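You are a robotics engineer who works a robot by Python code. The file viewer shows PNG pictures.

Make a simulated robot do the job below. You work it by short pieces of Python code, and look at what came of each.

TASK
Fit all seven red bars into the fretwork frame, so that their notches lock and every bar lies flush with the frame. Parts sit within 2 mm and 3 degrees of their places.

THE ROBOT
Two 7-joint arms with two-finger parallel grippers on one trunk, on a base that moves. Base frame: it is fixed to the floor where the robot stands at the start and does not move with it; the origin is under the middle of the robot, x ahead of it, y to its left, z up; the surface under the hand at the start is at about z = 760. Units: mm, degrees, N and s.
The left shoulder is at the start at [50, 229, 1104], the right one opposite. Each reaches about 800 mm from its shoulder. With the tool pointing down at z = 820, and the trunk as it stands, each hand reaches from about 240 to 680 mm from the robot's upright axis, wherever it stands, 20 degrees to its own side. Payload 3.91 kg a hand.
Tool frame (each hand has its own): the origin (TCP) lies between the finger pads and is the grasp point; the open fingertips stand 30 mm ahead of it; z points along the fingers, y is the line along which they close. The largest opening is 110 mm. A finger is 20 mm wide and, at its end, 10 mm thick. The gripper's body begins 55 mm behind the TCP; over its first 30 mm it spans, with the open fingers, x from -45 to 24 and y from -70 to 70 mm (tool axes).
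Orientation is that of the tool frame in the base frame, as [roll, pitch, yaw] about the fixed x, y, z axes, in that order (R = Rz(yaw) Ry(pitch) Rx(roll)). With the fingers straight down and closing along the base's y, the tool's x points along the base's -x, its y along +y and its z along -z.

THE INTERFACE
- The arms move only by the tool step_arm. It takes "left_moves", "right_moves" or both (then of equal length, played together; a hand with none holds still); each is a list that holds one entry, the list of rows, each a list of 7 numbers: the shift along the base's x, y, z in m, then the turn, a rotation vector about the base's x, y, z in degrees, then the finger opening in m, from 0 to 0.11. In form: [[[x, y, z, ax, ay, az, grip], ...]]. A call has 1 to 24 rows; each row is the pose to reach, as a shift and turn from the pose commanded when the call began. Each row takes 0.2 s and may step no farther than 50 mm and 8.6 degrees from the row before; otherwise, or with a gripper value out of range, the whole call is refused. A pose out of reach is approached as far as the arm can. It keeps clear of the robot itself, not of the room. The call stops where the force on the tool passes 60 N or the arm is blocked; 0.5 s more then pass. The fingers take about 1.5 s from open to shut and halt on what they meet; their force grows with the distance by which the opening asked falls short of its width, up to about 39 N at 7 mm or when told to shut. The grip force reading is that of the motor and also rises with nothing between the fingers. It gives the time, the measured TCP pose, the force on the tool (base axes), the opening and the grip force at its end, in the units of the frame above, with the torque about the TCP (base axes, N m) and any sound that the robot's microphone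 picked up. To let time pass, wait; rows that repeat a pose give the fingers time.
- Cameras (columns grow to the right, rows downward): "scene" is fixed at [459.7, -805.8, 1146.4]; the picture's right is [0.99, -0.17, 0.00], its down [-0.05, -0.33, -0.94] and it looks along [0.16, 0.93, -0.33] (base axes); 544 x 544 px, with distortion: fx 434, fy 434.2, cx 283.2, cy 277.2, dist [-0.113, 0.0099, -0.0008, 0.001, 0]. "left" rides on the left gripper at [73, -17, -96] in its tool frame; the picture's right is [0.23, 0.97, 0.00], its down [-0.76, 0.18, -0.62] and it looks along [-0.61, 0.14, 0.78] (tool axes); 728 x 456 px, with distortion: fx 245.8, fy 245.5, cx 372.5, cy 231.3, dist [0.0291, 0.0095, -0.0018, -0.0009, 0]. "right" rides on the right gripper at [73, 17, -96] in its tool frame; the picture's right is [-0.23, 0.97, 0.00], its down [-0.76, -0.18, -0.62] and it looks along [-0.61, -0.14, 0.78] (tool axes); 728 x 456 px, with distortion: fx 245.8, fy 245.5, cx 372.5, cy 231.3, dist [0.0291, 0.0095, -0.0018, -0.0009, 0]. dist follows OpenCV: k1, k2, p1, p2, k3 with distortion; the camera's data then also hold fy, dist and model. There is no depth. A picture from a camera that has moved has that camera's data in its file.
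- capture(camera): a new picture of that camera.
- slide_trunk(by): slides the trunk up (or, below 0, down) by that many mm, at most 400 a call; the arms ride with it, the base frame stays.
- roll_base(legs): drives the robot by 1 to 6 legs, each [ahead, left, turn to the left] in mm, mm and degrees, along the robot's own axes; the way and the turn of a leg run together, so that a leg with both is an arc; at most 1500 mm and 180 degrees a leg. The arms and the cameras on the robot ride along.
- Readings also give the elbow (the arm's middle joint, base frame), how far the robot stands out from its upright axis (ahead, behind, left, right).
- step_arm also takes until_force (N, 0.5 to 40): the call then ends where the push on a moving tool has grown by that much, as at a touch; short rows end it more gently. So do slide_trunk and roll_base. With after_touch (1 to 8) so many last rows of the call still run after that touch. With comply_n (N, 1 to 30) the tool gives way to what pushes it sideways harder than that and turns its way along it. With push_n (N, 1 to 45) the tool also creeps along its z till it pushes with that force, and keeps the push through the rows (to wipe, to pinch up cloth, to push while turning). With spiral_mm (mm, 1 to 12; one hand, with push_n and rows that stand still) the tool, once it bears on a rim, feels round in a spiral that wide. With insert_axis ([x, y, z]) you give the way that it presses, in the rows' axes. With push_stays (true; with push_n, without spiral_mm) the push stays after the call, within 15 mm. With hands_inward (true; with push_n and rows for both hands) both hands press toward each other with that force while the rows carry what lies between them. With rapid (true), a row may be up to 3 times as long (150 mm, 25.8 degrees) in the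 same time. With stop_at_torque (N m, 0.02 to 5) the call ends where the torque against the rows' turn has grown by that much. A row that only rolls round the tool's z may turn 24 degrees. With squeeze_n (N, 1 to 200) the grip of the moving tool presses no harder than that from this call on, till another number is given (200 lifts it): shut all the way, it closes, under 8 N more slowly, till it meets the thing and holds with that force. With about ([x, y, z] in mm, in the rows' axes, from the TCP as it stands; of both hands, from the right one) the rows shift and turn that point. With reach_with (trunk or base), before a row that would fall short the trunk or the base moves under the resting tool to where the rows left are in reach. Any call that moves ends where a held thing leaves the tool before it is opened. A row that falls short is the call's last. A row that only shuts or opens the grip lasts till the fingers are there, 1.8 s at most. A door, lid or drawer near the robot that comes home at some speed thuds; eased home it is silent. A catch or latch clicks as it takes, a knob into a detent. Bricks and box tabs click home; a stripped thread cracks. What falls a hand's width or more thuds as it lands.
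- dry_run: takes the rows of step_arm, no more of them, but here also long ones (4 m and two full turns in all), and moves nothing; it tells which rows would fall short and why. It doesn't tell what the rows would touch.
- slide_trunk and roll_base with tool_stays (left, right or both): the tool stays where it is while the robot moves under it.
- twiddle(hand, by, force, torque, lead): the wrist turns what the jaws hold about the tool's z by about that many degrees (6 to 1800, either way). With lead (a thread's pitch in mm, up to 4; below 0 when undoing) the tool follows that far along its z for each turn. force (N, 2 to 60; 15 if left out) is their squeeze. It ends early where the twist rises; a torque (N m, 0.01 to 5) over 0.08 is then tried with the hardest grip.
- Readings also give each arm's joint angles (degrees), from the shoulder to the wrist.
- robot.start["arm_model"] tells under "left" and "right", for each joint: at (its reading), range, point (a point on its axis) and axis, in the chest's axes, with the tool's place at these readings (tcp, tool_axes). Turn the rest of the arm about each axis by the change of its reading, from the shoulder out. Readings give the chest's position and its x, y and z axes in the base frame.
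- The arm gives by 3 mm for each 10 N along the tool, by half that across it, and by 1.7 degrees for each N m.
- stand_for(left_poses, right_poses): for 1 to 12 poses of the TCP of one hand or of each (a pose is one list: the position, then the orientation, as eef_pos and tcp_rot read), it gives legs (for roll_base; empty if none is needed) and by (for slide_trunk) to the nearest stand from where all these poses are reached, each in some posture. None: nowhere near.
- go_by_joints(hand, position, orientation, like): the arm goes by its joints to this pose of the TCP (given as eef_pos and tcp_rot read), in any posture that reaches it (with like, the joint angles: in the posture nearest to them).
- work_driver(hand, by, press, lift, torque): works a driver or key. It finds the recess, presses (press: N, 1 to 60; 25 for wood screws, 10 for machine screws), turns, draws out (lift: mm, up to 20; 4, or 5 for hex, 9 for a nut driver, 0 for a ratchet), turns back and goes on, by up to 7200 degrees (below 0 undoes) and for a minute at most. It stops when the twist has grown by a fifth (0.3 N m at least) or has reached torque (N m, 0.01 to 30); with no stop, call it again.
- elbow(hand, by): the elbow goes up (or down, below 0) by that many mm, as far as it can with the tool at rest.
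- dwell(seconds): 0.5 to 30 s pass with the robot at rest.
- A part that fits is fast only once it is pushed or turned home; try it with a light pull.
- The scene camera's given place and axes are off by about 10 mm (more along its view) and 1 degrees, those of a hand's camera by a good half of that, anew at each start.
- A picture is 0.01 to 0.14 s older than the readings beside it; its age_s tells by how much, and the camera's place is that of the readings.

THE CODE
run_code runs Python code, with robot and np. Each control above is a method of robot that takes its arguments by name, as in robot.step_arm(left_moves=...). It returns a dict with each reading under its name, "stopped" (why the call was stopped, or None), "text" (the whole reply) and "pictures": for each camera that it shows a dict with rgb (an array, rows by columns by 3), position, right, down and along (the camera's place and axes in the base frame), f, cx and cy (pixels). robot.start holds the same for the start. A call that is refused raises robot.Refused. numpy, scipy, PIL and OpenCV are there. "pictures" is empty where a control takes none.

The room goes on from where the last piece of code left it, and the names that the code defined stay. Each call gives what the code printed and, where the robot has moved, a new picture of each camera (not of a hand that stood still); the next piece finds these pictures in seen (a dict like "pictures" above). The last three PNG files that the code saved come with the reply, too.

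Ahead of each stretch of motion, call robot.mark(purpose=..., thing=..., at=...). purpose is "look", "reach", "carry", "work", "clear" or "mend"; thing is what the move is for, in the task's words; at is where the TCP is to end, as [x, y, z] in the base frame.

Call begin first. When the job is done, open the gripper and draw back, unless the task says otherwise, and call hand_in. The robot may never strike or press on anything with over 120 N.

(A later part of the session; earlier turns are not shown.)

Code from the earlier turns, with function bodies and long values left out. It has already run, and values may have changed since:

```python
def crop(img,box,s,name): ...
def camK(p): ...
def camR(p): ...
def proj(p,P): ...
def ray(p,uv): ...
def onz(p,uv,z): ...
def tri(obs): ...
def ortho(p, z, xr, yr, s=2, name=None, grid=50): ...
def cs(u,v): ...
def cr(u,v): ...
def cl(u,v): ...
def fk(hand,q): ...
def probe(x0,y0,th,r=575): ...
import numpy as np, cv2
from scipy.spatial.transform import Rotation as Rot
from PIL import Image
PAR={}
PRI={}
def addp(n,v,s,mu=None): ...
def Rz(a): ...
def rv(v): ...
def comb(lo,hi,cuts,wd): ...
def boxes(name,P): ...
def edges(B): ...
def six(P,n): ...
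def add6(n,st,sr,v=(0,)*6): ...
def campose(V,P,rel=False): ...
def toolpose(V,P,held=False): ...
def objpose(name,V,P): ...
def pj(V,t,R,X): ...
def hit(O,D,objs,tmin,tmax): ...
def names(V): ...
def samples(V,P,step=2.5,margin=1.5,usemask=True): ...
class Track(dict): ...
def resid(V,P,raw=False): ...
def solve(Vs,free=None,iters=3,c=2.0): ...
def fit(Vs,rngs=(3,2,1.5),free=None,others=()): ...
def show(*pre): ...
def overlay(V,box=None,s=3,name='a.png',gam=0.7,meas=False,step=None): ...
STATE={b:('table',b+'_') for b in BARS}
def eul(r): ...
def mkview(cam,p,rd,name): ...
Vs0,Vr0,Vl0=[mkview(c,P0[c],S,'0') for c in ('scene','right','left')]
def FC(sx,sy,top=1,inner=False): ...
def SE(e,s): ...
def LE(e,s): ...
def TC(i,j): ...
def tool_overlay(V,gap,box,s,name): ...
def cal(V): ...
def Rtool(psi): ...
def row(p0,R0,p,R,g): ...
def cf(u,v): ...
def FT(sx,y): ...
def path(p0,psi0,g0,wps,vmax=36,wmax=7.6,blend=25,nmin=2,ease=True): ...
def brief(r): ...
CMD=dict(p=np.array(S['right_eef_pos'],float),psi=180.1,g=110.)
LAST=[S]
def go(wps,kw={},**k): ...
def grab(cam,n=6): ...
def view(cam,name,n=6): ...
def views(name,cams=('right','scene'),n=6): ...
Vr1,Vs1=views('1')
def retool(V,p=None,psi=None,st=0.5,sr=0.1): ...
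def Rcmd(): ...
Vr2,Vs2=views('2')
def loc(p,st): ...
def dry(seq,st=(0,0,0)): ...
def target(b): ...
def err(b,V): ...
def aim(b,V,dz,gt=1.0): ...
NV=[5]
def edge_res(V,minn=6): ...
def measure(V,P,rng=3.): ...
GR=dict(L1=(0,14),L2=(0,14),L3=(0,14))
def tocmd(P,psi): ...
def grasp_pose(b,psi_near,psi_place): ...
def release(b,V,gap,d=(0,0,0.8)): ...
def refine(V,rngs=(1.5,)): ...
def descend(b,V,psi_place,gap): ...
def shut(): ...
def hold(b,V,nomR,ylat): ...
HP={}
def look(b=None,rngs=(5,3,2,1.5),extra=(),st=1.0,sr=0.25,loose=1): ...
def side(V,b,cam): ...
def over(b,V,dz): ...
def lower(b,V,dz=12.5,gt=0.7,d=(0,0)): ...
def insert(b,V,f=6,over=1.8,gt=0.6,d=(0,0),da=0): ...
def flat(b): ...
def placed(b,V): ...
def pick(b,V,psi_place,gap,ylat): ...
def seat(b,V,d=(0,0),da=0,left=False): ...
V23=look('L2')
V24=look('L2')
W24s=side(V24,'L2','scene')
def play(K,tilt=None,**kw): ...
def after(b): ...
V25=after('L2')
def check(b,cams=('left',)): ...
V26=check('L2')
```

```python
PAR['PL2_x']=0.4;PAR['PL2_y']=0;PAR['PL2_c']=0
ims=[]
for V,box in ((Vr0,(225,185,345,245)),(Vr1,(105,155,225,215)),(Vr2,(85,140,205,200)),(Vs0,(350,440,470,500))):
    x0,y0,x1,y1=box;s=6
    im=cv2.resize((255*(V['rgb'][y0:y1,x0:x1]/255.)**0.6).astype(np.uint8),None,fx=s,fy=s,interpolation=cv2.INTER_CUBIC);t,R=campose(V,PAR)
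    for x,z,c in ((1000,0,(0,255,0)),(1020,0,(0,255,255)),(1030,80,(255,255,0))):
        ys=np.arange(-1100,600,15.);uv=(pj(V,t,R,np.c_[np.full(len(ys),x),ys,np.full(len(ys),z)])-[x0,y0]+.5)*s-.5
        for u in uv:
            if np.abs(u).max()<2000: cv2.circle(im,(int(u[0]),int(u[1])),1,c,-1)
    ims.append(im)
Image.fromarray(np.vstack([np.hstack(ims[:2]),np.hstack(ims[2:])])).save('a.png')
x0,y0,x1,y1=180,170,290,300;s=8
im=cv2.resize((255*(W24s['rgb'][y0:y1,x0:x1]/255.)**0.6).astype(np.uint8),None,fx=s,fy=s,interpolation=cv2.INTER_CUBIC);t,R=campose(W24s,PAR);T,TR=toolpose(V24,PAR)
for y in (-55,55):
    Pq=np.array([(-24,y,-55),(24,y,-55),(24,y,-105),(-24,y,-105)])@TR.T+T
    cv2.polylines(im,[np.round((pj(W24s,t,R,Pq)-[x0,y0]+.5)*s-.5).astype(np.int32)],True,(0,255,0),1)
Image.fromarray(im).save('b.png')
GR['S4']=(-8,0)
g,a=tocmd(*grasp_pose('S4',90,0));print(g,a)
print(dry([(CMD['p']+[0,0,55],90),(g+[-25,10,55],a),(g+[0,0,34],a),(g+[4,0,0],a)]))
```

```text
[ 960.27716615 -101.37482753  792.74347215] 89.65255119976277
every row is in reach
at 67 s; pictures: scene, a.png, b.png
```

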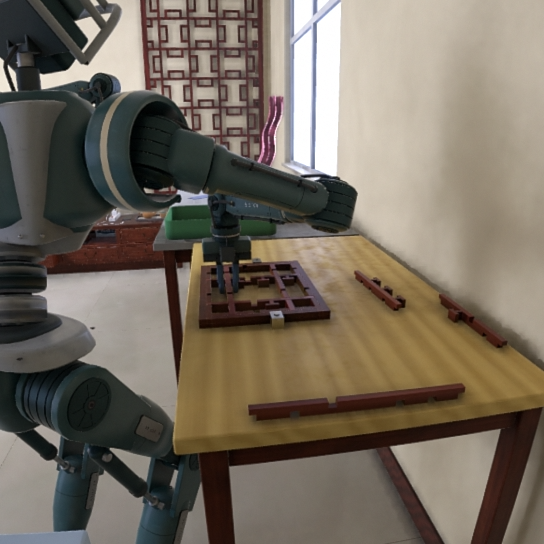

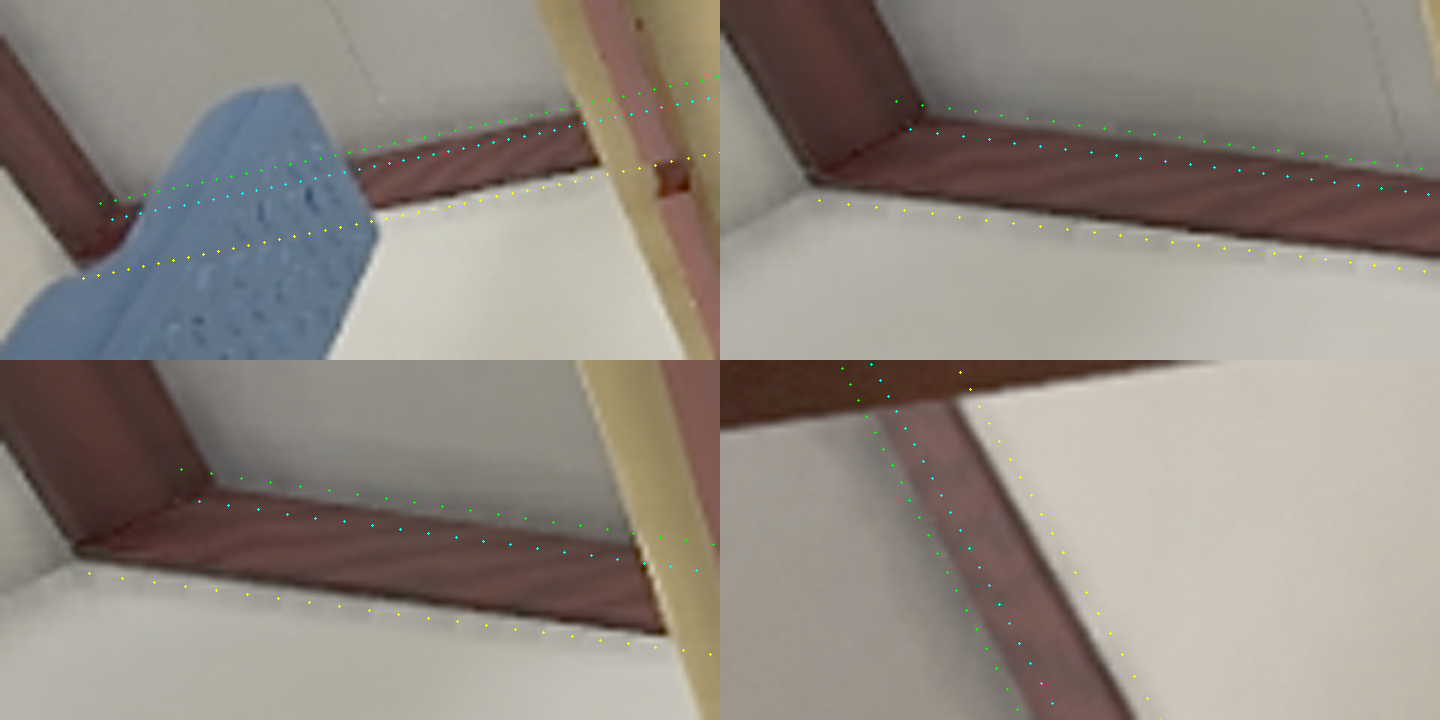

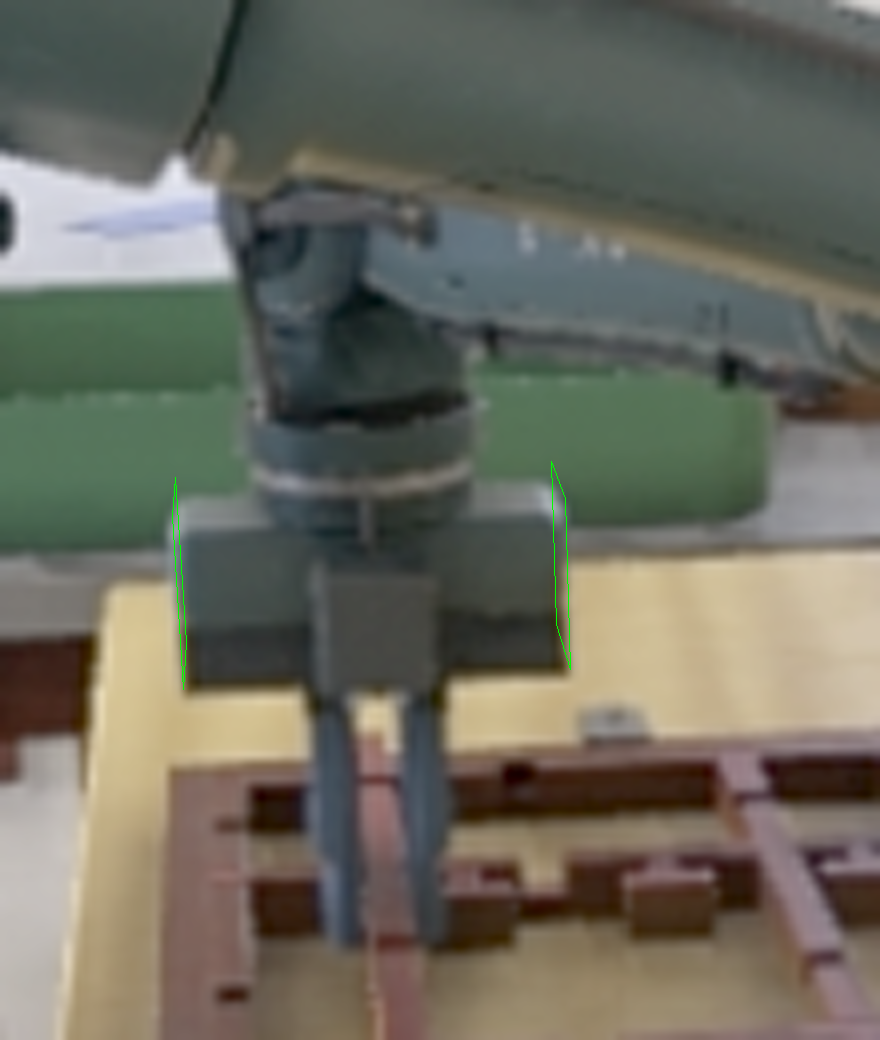

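```python
robot.mark(purpose='reach',thing='fifth red bar (short, one stub, two notches down)',at=[float(v) for v in g+[-1.5,0,0]])
p=CMD['p'].copy()
r=go([(p+[0,0,35],CMD['psi'],22),(p+[14,-8,57],CMD['psi'],22),(g+[-35,18,55],a,24),(g+[-6,0,36],a,24)],dict(tilt=(0,-4)))
V27=look();refine(V27);show('S4_');print(LAST[0]['stands out'])
overlay(V27,(0,0,728,456),2,'a.png');crop(grab('scene')['rgb'],(400,160,544,370),5,'b.png')
```

```text
t 70.9 stop None pos [952.3, -100.7, 825.7] rot [176.3, 0.3, 89.9] F [1.0, -0.5, 1.1] M [-0.02, -0.01, -0.02] gap 25.0 0.0 
  q [63.8, 80.2, -77.0, 48.3, -86.6, 74.3, -63.0] chest [153.5, -42.8, 1104.9]
28_right 451 mad 0.35 | 
v_28_right_x=-2.96(0.03)  v_28_right_y=0.41(0.06)  v_28_right_z=-1.07(0.11)  v_28_right_a=-0.53(0.04)  v_28_right_b=0.07(0.03)  v_28_right_c=0.19(0.01)
28_right 451 mad 0.34 | 
S4_x=959.85(0.29)  S4_y=-91.70(0.55)  S4_a=90.07(0.06)
[450.0, 295.0, 491.0, 776.0]
at 71 s; pictures: scene, right, a.png, b.png
```

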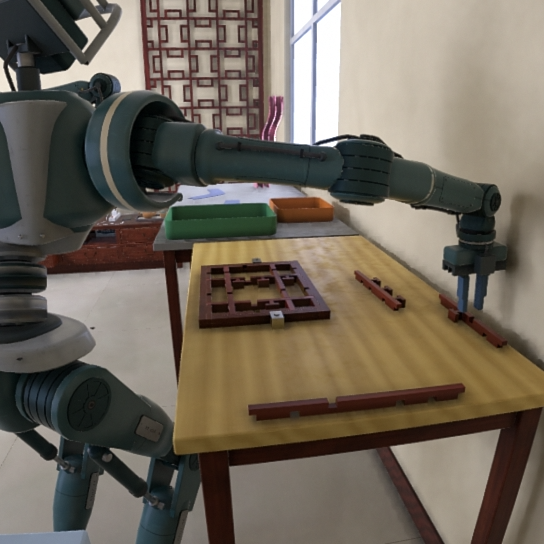

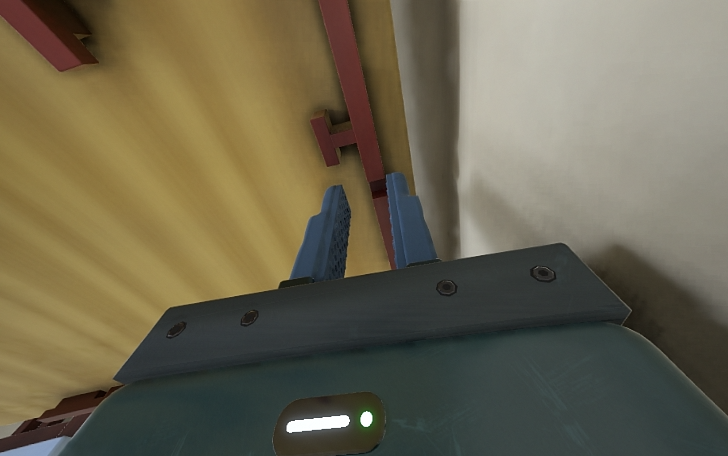

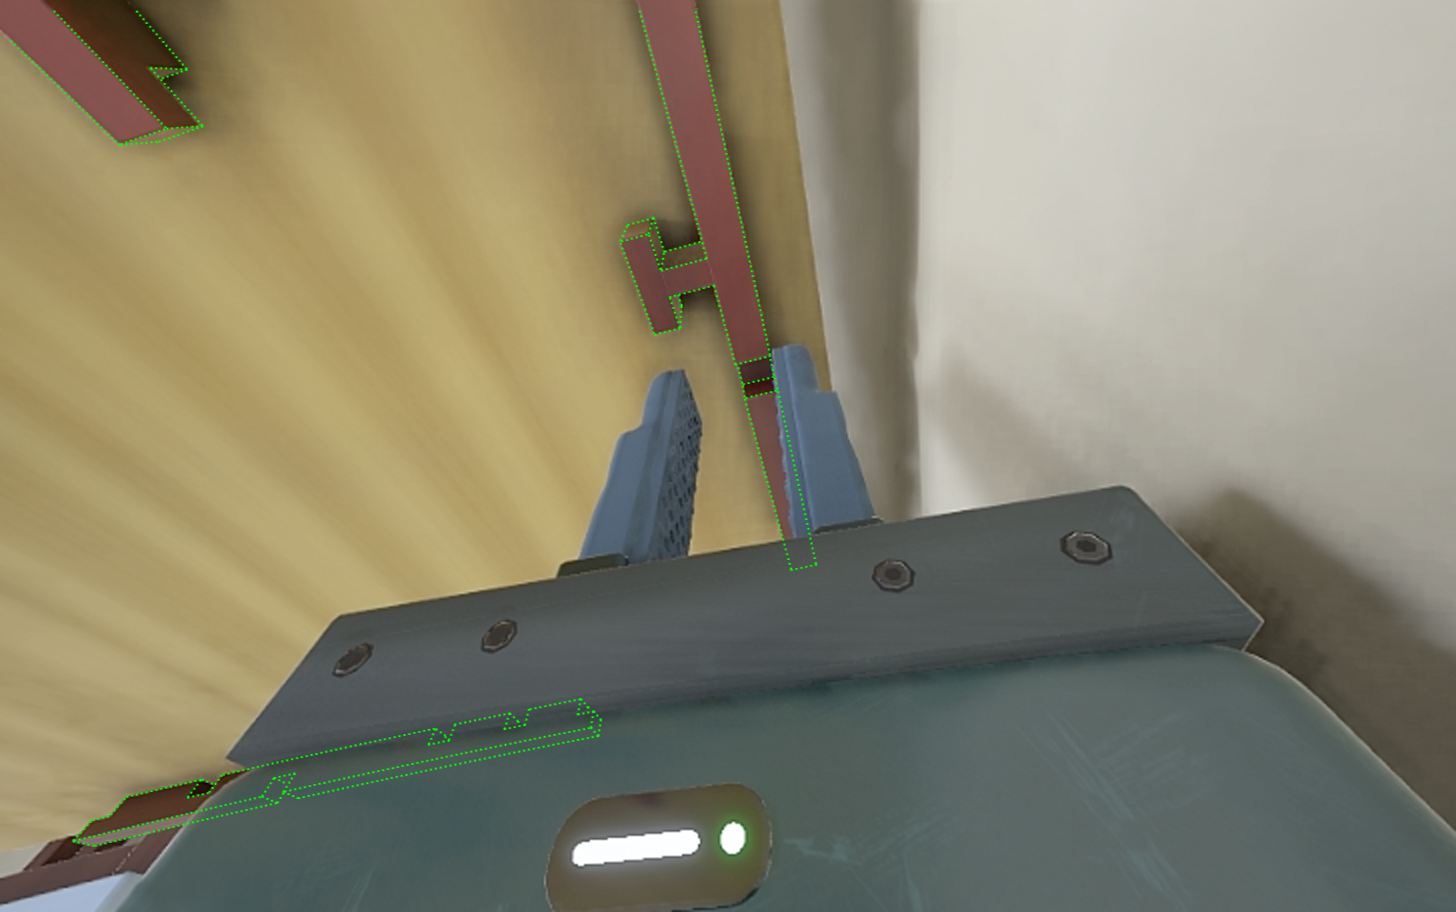

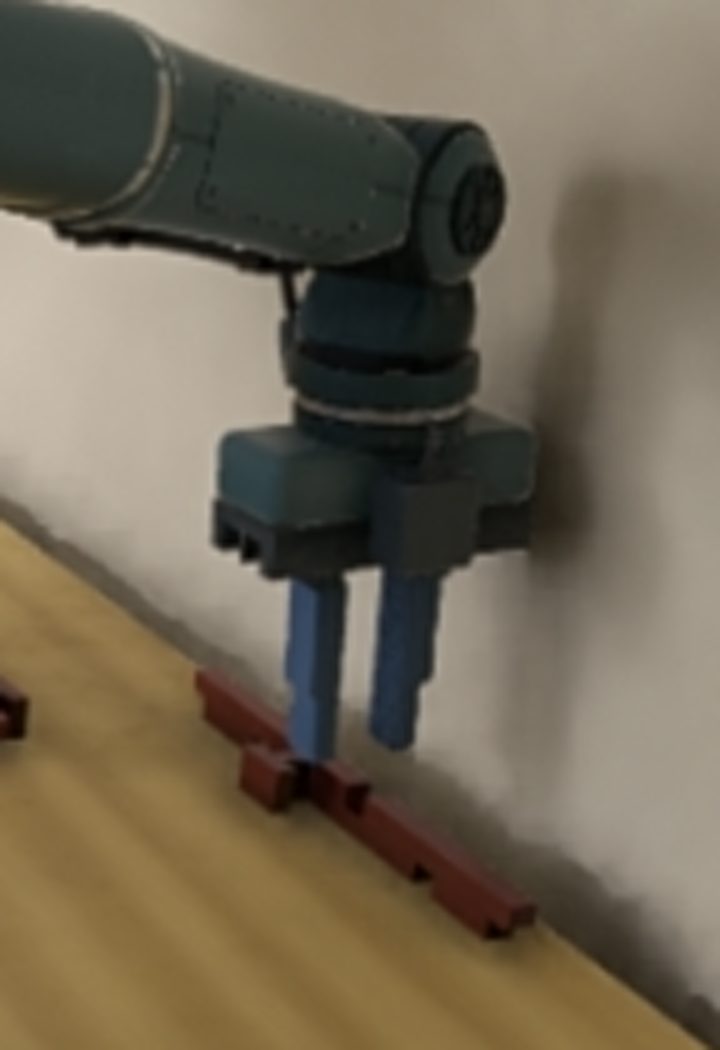

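```python
P,a=grasp_pose('S4',90,0);P=P+[-1.8,0,0.7];T,TR=toolpose(V27,PAR);d=P-T;print(d)
p=CMD['p'].copy()
r=play(np.array([[p[0]+d[0]*u,p[1]+d[1]*u,p[2]+d[2]*s,CMD['psi'],24] for u,s in ((0.45,0.08),(0.85,0.25),(0.95,0.5),(1,0.78),(1,1))]),until_force=5)
V28=look();refine(V28)
ot,oR=objpose('S4',V28,PAR);T,TR=toolpose(V28,PAR);print((ot-T)@TR,Rot.from_matrix(TR.T@oR@Rtool(0)).as_rotvec(degrees=True))
overlay(V28,(0,0,728,456),2,'a.png');crop(grab('scene')['rgb'],(400,160,544,370),5,'b.png')
```

```text
[  7.0912747   -0.24737823 -34.03624635]
t 72.7 stop None pos [961.5, -101.3, 792.4] rot [176.2, 0.5, 89.7] F [0.6, 0.5, 0.1] M [0.02, 0.0, 0.0] gap 25.0 0.2 
  q [60.5, 75.3, -77.1, 39.9, -84.3, 71.0, -67.0] chest [153.5, -42.9, 1104.9]
29_right 375 mad 0.37 | 
v_29_right_x=-0.95(0.04)  v_29_right_y=0.06(0.06)  v_29_right_z=-0.04(0.12)  v_29_right_a=-0.16(0.09)  v_29_right_b=0.20(0.05)  v_29_right_c=0.11(0.01)
29_right 374 mad 0.35 | 
[ 8.3659562  -2.2553317  35.79210142] [ 3.80225877  0.19251358 -0.17143212]
at 73 s; pictures: scene, right, a.png, b.png
```

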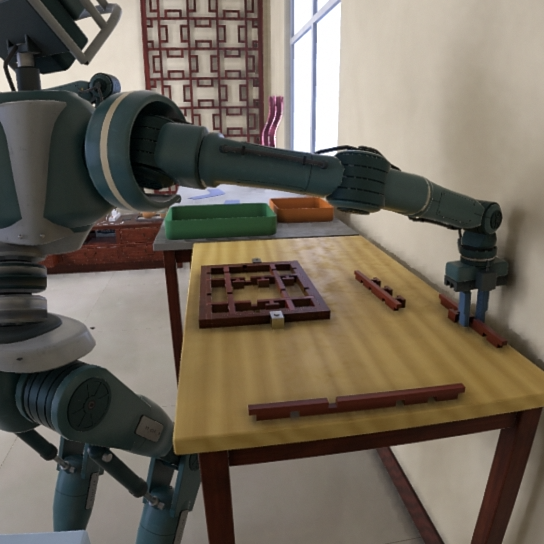

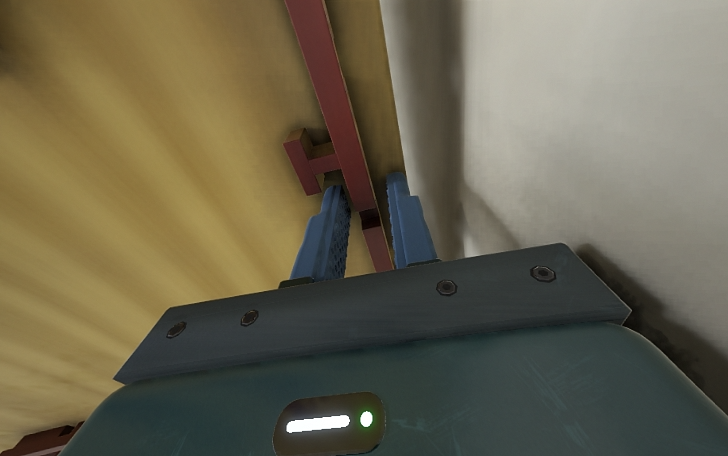

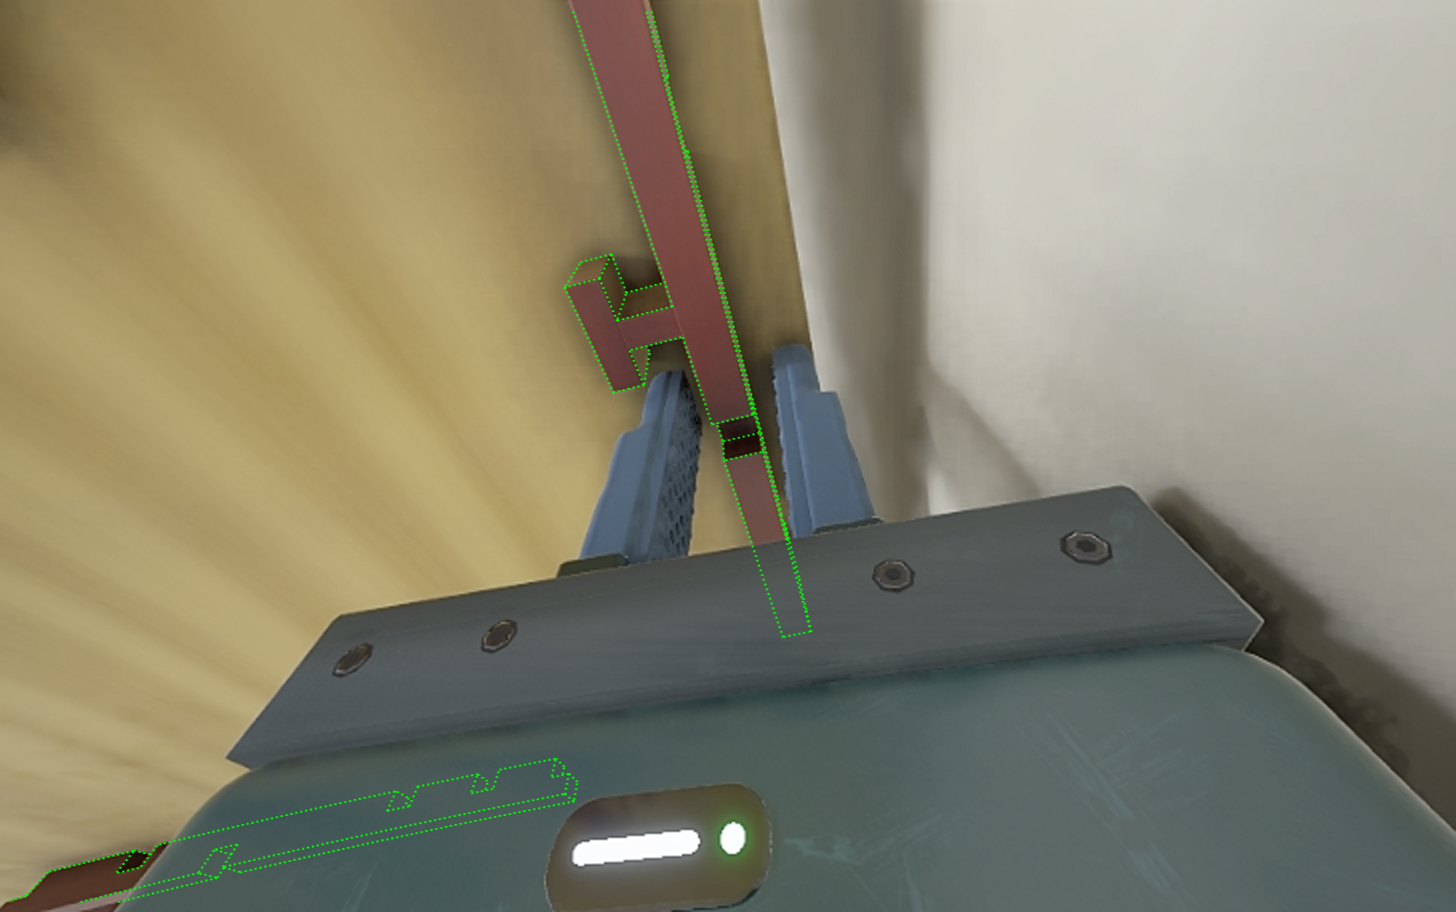

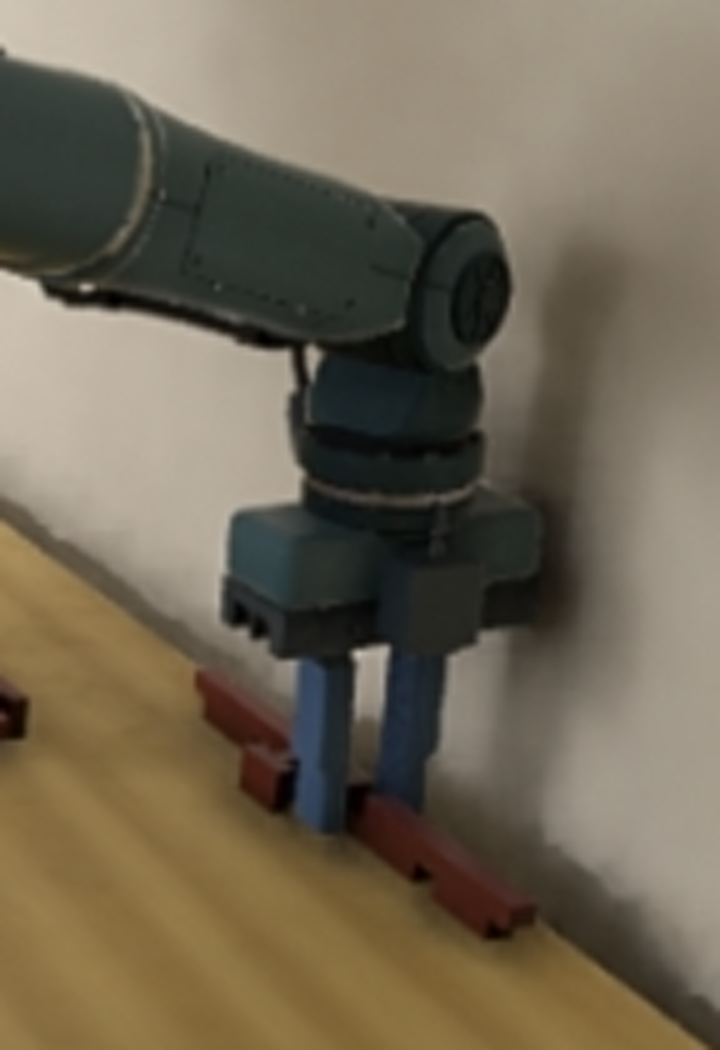

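```python
r=shut();assert 9<r['right_finger_gap']<14
k='HS4_g_';add6(k,[0.5,0.5,1.5],[0.6,1.0,0.5],[8.37,0,34.8,0.3,0.2,-0.1]);STATE['S4']=('held',k,Rtool(0).T);HP['S4']=k
g,a=over('S4',V28,29);print(g,a)
robot.mark(purpose='carry',thing='fifth red bar (short, one stub, two notches down)',at=[float(v) for v in g-[0,0,29]])
p=CMD['p'].copy()
K=path(CMD['p'],CMD['psi'],0,[(p+[-6,0,32],CMD['psi'],0),(p+[-38,26,54],CMD['psi']-2,0),(g+[14,-12,22],a+3,0),(g+[0,0,12],a,0),(g,a,0)])
u=np.clip((p[0]-K[:,0]-20)/250,0,1)
r=play(np.c_[K,np.zeros(len(K)),-4*(1-u)])
V29=look('S4');refine(V29);show('PS','PL');show(STATE['S4'][1]);err('S4',V29);W29=side(V29,'S4','left');W29s=side(V29,'S4','scene')
overlay(V29,(0,0,728,456),2,'a.png');overlay(W29,(0,0,260,200),4,'b.png');overlay(W29s,(190,230,350,340),7,'c.png')
```

```text
t 73.3 stop None pos [960.6, -100.6, 793.1] rot [176.2, 0.1, 89.7] F [-0.8, -1.2, 2.9] M [0.01, 0.09, 0.01] gap 11.2 38.8 
  q [60.4, 75.5, -77.0, 40.1, -84.0, 71.0, -67.2] chest [153.2, -42.9, 1105.0]
[545.51770045 263.37252317 822.73555401] -0.15779545705242476
t 77.6 stop None pos [544.3, 265.6, 821.7] rot [180.0, 0.2, 0.3] F [-0.3, 0.4, -0.3] M [0.01, -0.01, 0.0] gap 11.1 38.9 
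  q [67.7, 41.1, -77.3, 98.5, -106.7, 90.1, 114.7] chest [153.5, -42.9, 1105.6]
30_right 1662 mad 0.34 | 
HS4_v30_x=8.52(0.06)  HS4_v30_y=-0.16(0.05)  HS4_v30_z=35.31(0.12)  HS4_v30_a=0.84(0.10)  HS4_v30_b=0.59(0.15)  HS4_v30_c=-0.43(0.04)  v_30_right_x=0.04(0.03)  v_30_right_y=0.51(0.02)  v_30_right_z=0.07(0.03)  v_30_right_a=-0.09(0.02)  v_30_right_b=0.03(0.03)  v_30_right_c=0.38(0.01)
30_right 1662 mad 0.32 | 
PS1_x=0.18(0.02)  PS1_y=0.04(0.03)  PS1_z=-0.07(0.02)  PS1_a=-0.03(0.02)  PS1_b=0.04(0.01)  PS1_c=-0.12(0.01)  PL3_x=0.19(0.02)  PL3_y=-0.25(0.02)  PL3_z=0.05(0.02)  PL3_a=0.01(0.01)  PL3_b=-0.04(0.03)  PL3_c=0.06(0.01)  PS3_x=-0.20(0.07)  PS3_y=-0.26(0.06)  PS3_z=-0.25(0.06)  PS3_a=-0.01(0.03)  PS3_b=0.00(0.03)  PS3_c=-0.04(0.04)  PL2_x=0.43(0.09)  PL2_y=-0.34(0.10)  PL2_z=-0.09(0.09)  PL2_a=0.02(0.03)  PL2_b=-0.01(0.03)  PL2_c=0.17(0.04)
HS4_v30_x=8.53(0.12)  HS4_v30_y=-0.14(0.14)  HS4_v30_z=35.26(0.19)  HS4_v30_a=0.85(0.10)  HS4_v30_b=0.56(0.16)  HS4_v30_c=-0.45(0.07)
S4 offset [ 0.33  0.81 28.59] rot [ 0.805 -0.421  0.731]
30_left 254 mad 0.34 | 
30_left 65 mad 0.26 | 
left pred [ 0.33  0.81 28.59  0.8  -0.42  0.73]
XS4left30_x=-0.11(0.41)  XS4left30_y=1.43(0.17)  XS4left30_z=28.50(0.29)  XS4left30_a=0.78(0.28)  XS4left30_b=-0.06(0.21)  XS4left30_c=1.01(0.12)
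30_scene 59 mad 0.33 | 
scene pred [ 0.33  0.81 28.59  0.8  -0.42  0.73]
XS4scene30_x=-0.11(0.29)  XS4scene30_y=0.24(0.71)  XS4scene30_z=28.39(0.23)  XS4scene30_a=0.74(0.29)  XS4scene30_b=-0.24(0.15)  XS4scene30_c=0.69(0.28)
at 78 s; pictures: scene, right, a.png, b.png, c.png
```

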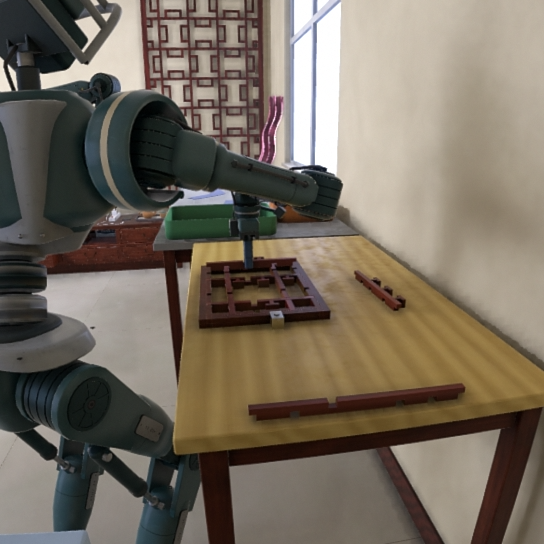

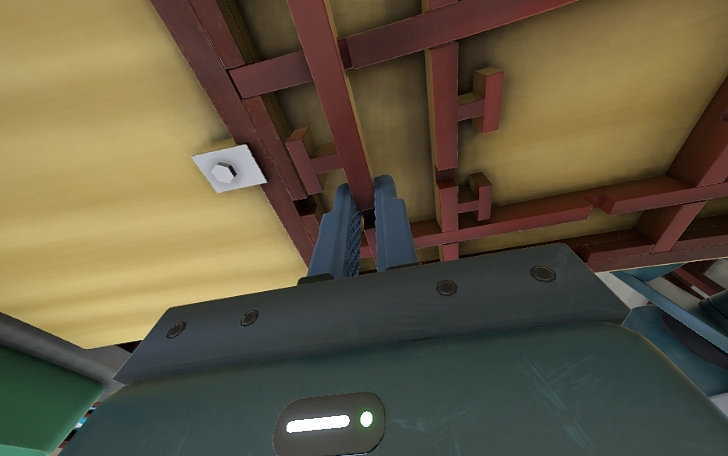

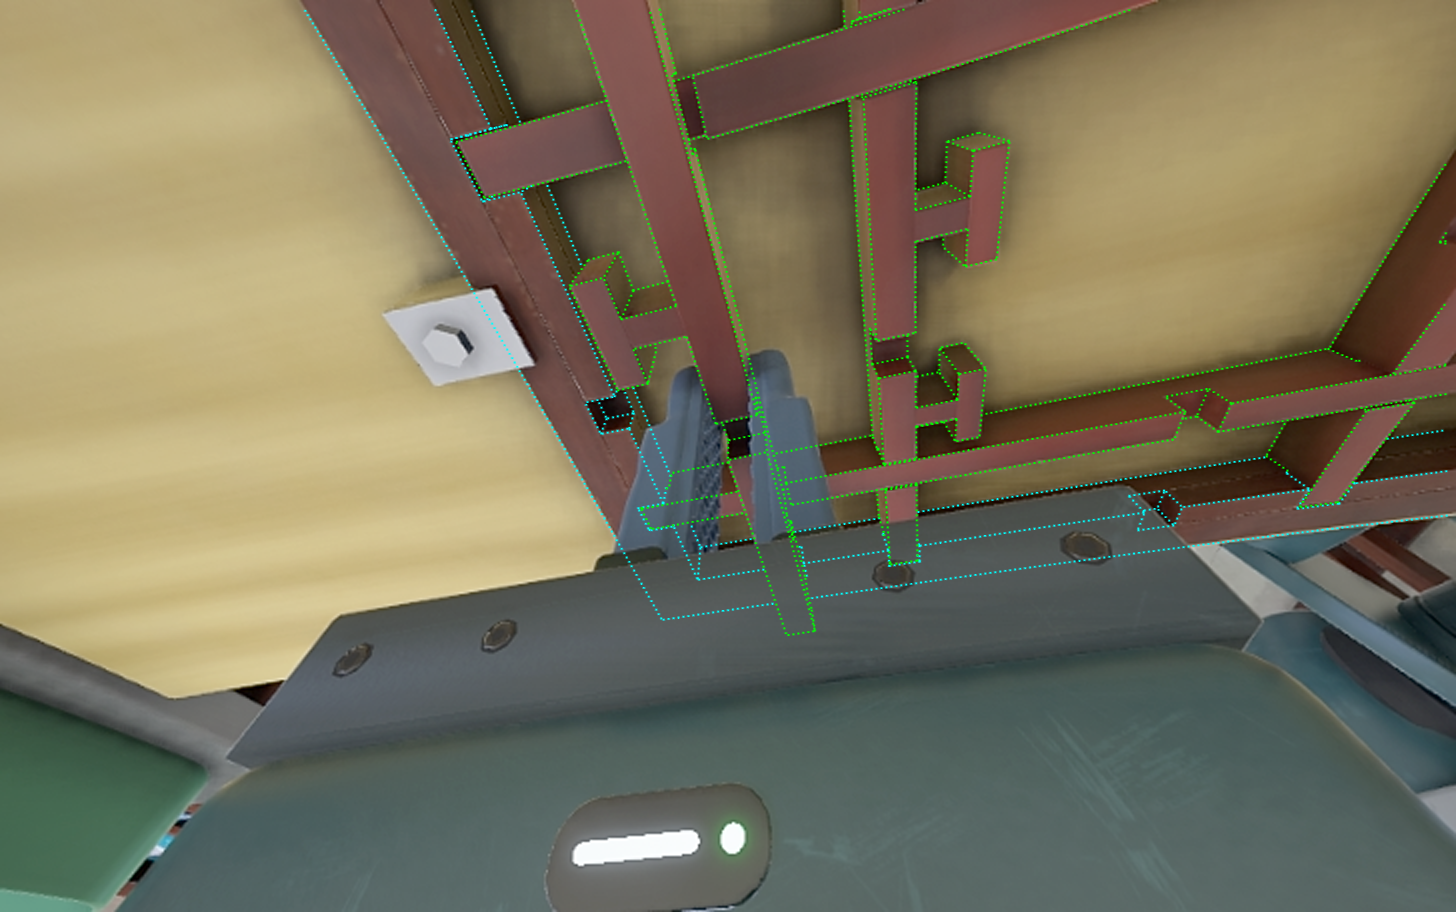

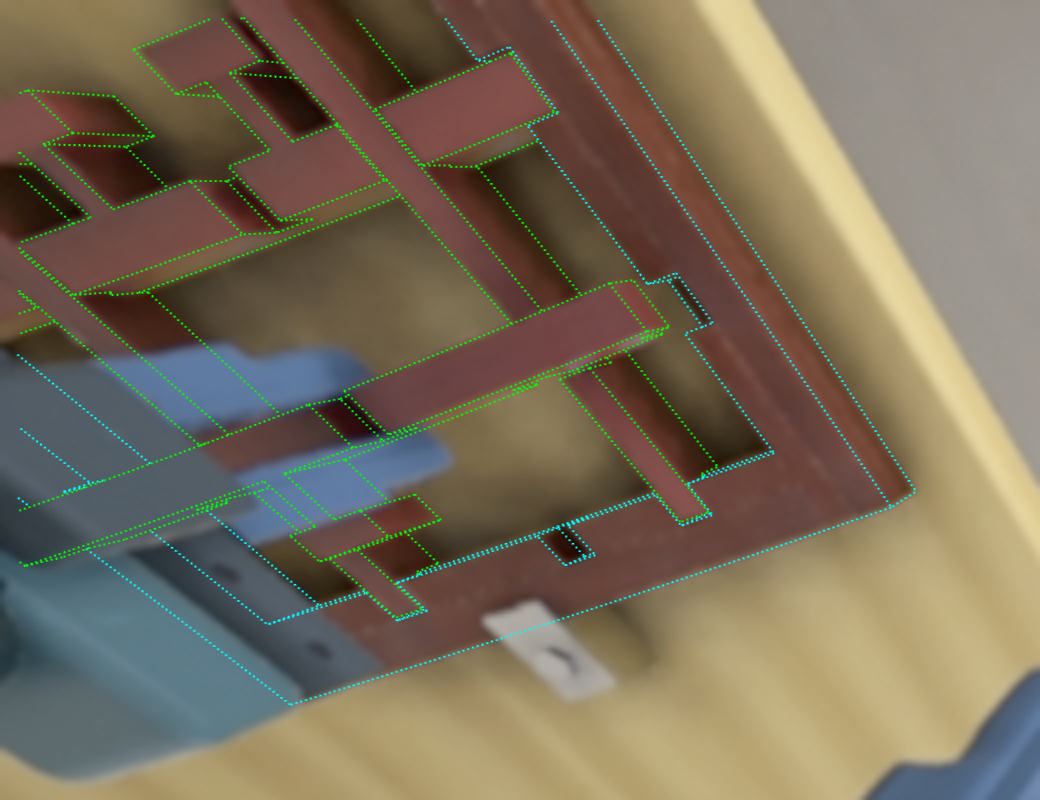

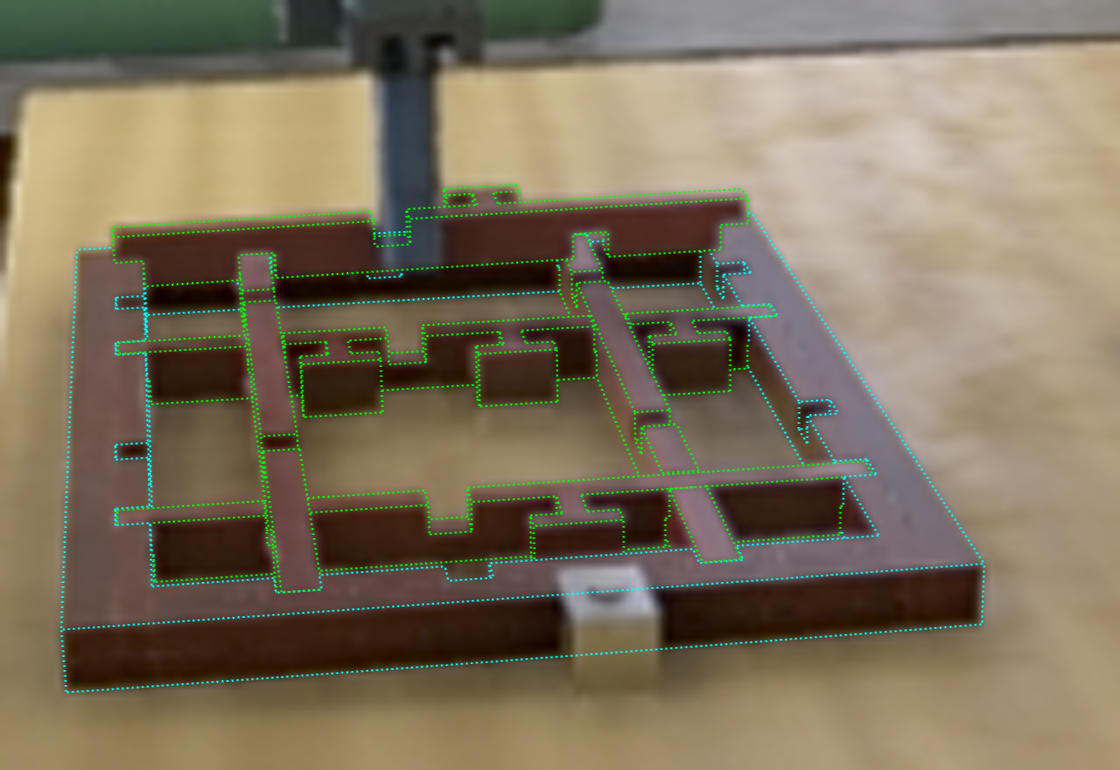

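```python
add6('HS4_g_',[0.2,0.3,0.2],[0.3,0.15,0.3],[8.45,-0.14,35.3,0.8,0.45,-0.45])
r=lower('S4',V29,dz=13,gt=0.6,d=(0.1,-0.15))
V30=look('S4');err('S4',V30);W30=side(V30,'S4','left');W30s=side(V30,'S4','scene')
overlay(V30,(200,0,500,300),4,'a.png');overlay(W30,(0,0,260,200),4,'b.png')
```

```text
t 78.9 stop None pos [546.0, 263.9, 807.1] rot [179.5, 0.1, -0.8] F [0.4, -0.6, -1.5] M [-0.02, 0.0, -0.01] gap 11.1 39.1 
  q [66.3, 40.8, -77.9, 97.4, -107.7, 89.0, 115.2] chest [153.4, -42.9, 1105.6]
31_right 1673 mad 0.33 | 
HS4_v31_x=8.44(0.05)  HS4_v31_y=-0.18(0.04)  HS4_v31_z=35.32(0.10)  HS4_v31_a=0.71(0.09)  HS4_v31_b=0.33(0.10)  HS4_v31_c=-0.38(0.03)  v_31_right_x=0.64(0.02)  v_31_right_y=-0.43(0.02)  v_31_right_z=1.07(0.03)  v_31_right_a=0.01(0.02)  v_31_right_b=-0.06(0.03)  v_31_right_c=0.07(0.01)
S4 offset [ 0.62 -1.02 13.94] rot [ 0.2   -0.12  -0.372]
31_left 247 mad 0.35 | 
31_left 73 mad 0.17 | 
left pred [ 0.62 -1.02 13.94  0.2  -0.12 -0.37]
XS4left31_x=-0.01(0.50)  XS4left31_y=-0.43(0.12)  XS4left31_z=13.92(0.29)  XS4left31_a=0.20(0.28)  XS4left31_b=-0.23(0.26)  XS4left31_c=-0.11(0.09)
31_scene 31 mad 0.11 | 
scene pred [ 0.62 -1.02 13.94  0.2  -0.12 -0.37]
XS4scene31_x=0.33(0.37)  XS4scene31_y=-1.33(0.69)  XS4scene31_z=13.81(0.23)  XS4scene31_a=0.25(0.29)  XS4scene31_b=-0.01(0.15)  XS4scene31_c=-0.38(0.28)
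at 79 s; pictures: scene, right, a.png, b.png
```

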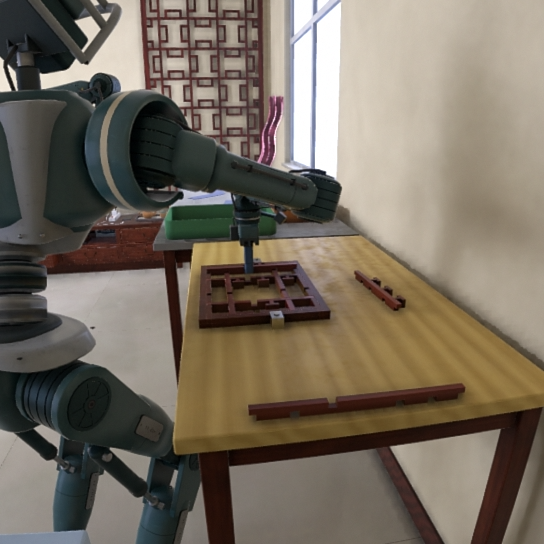

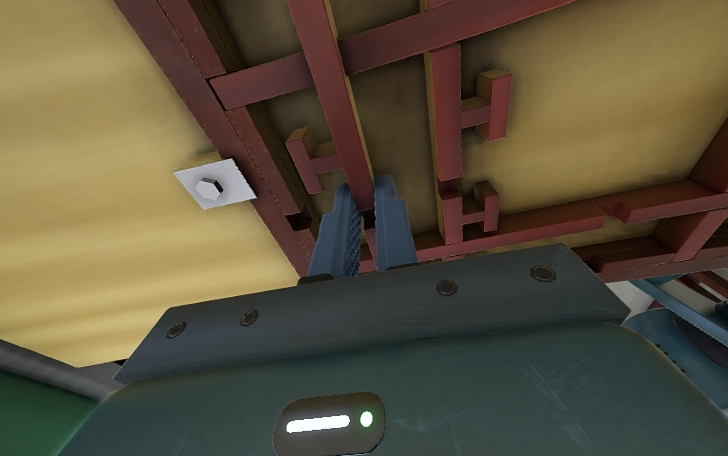

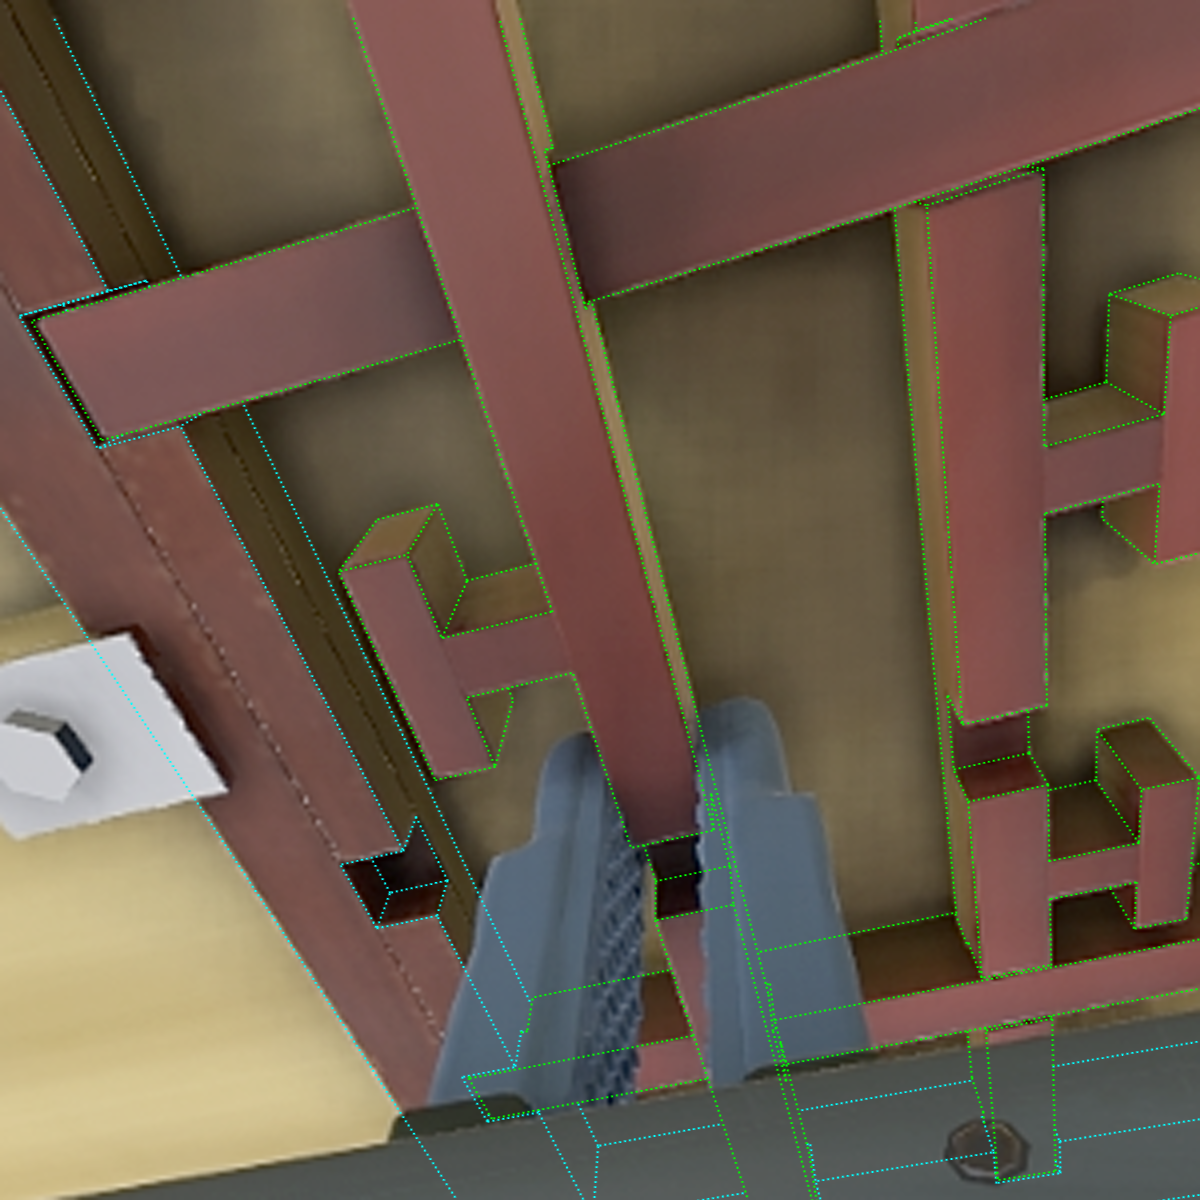

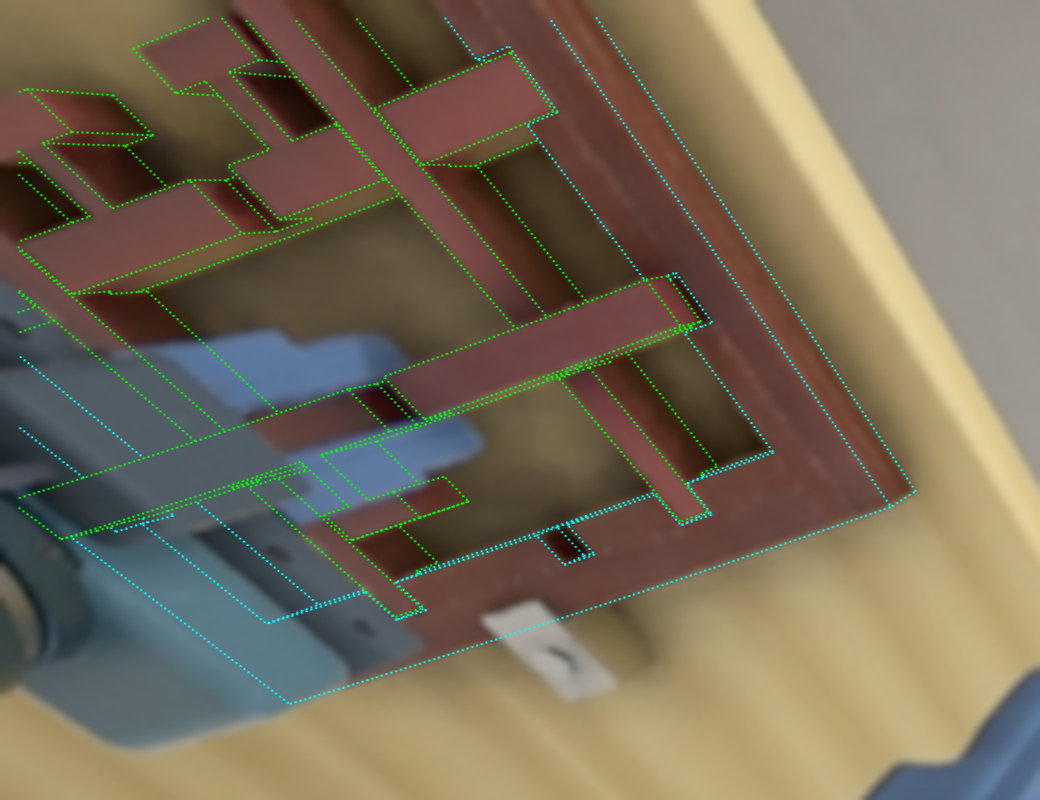

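```python
r=insert('S4',V30,gt=0,d=(0.15,-0.2),over=1.5)
V31=after('S4')
```

```text
t 80.7 stop None pos [544.7, 264.2, 792.4] rot [179.6, 0.3, -0.3] F [0.7, -0.3, 3.2] M [0.0, 0.01, -0.01] gap 11.1 39.1 
  q [65.0, 40.4, -78.4, 96.3, -108.7, 87.2, 114.2] chest [153.3, -43.0, 1105.6]
[]
32_right 1581 mad 0.36 | 
HS4_v32_x=8.43(0.06)  HS4_v32_y=-0.11(0.06)  HS4_v32_z=35.26(0.12)  HS4_v32_a=0.38(0.13)  HS4_v32_b=0.35(0.14)  HS4_v32_c=-0.20(0.04)  v_32_right_x=0.51(0.01)  v_32_right_y=-0.05(0.02)  v_32_right_z=2.72(0.02)  v_32_right_a=0.18(0.02)  v_32_right_b=0.18(0.03)  v_32_right_c=0.17(0.01)
S4 offset [-0.15  0.21  0.17] rot [ 0.032  0.115 -0.079]
at 81 s; pictures: scene, right, a.png, b.png, c.png
```

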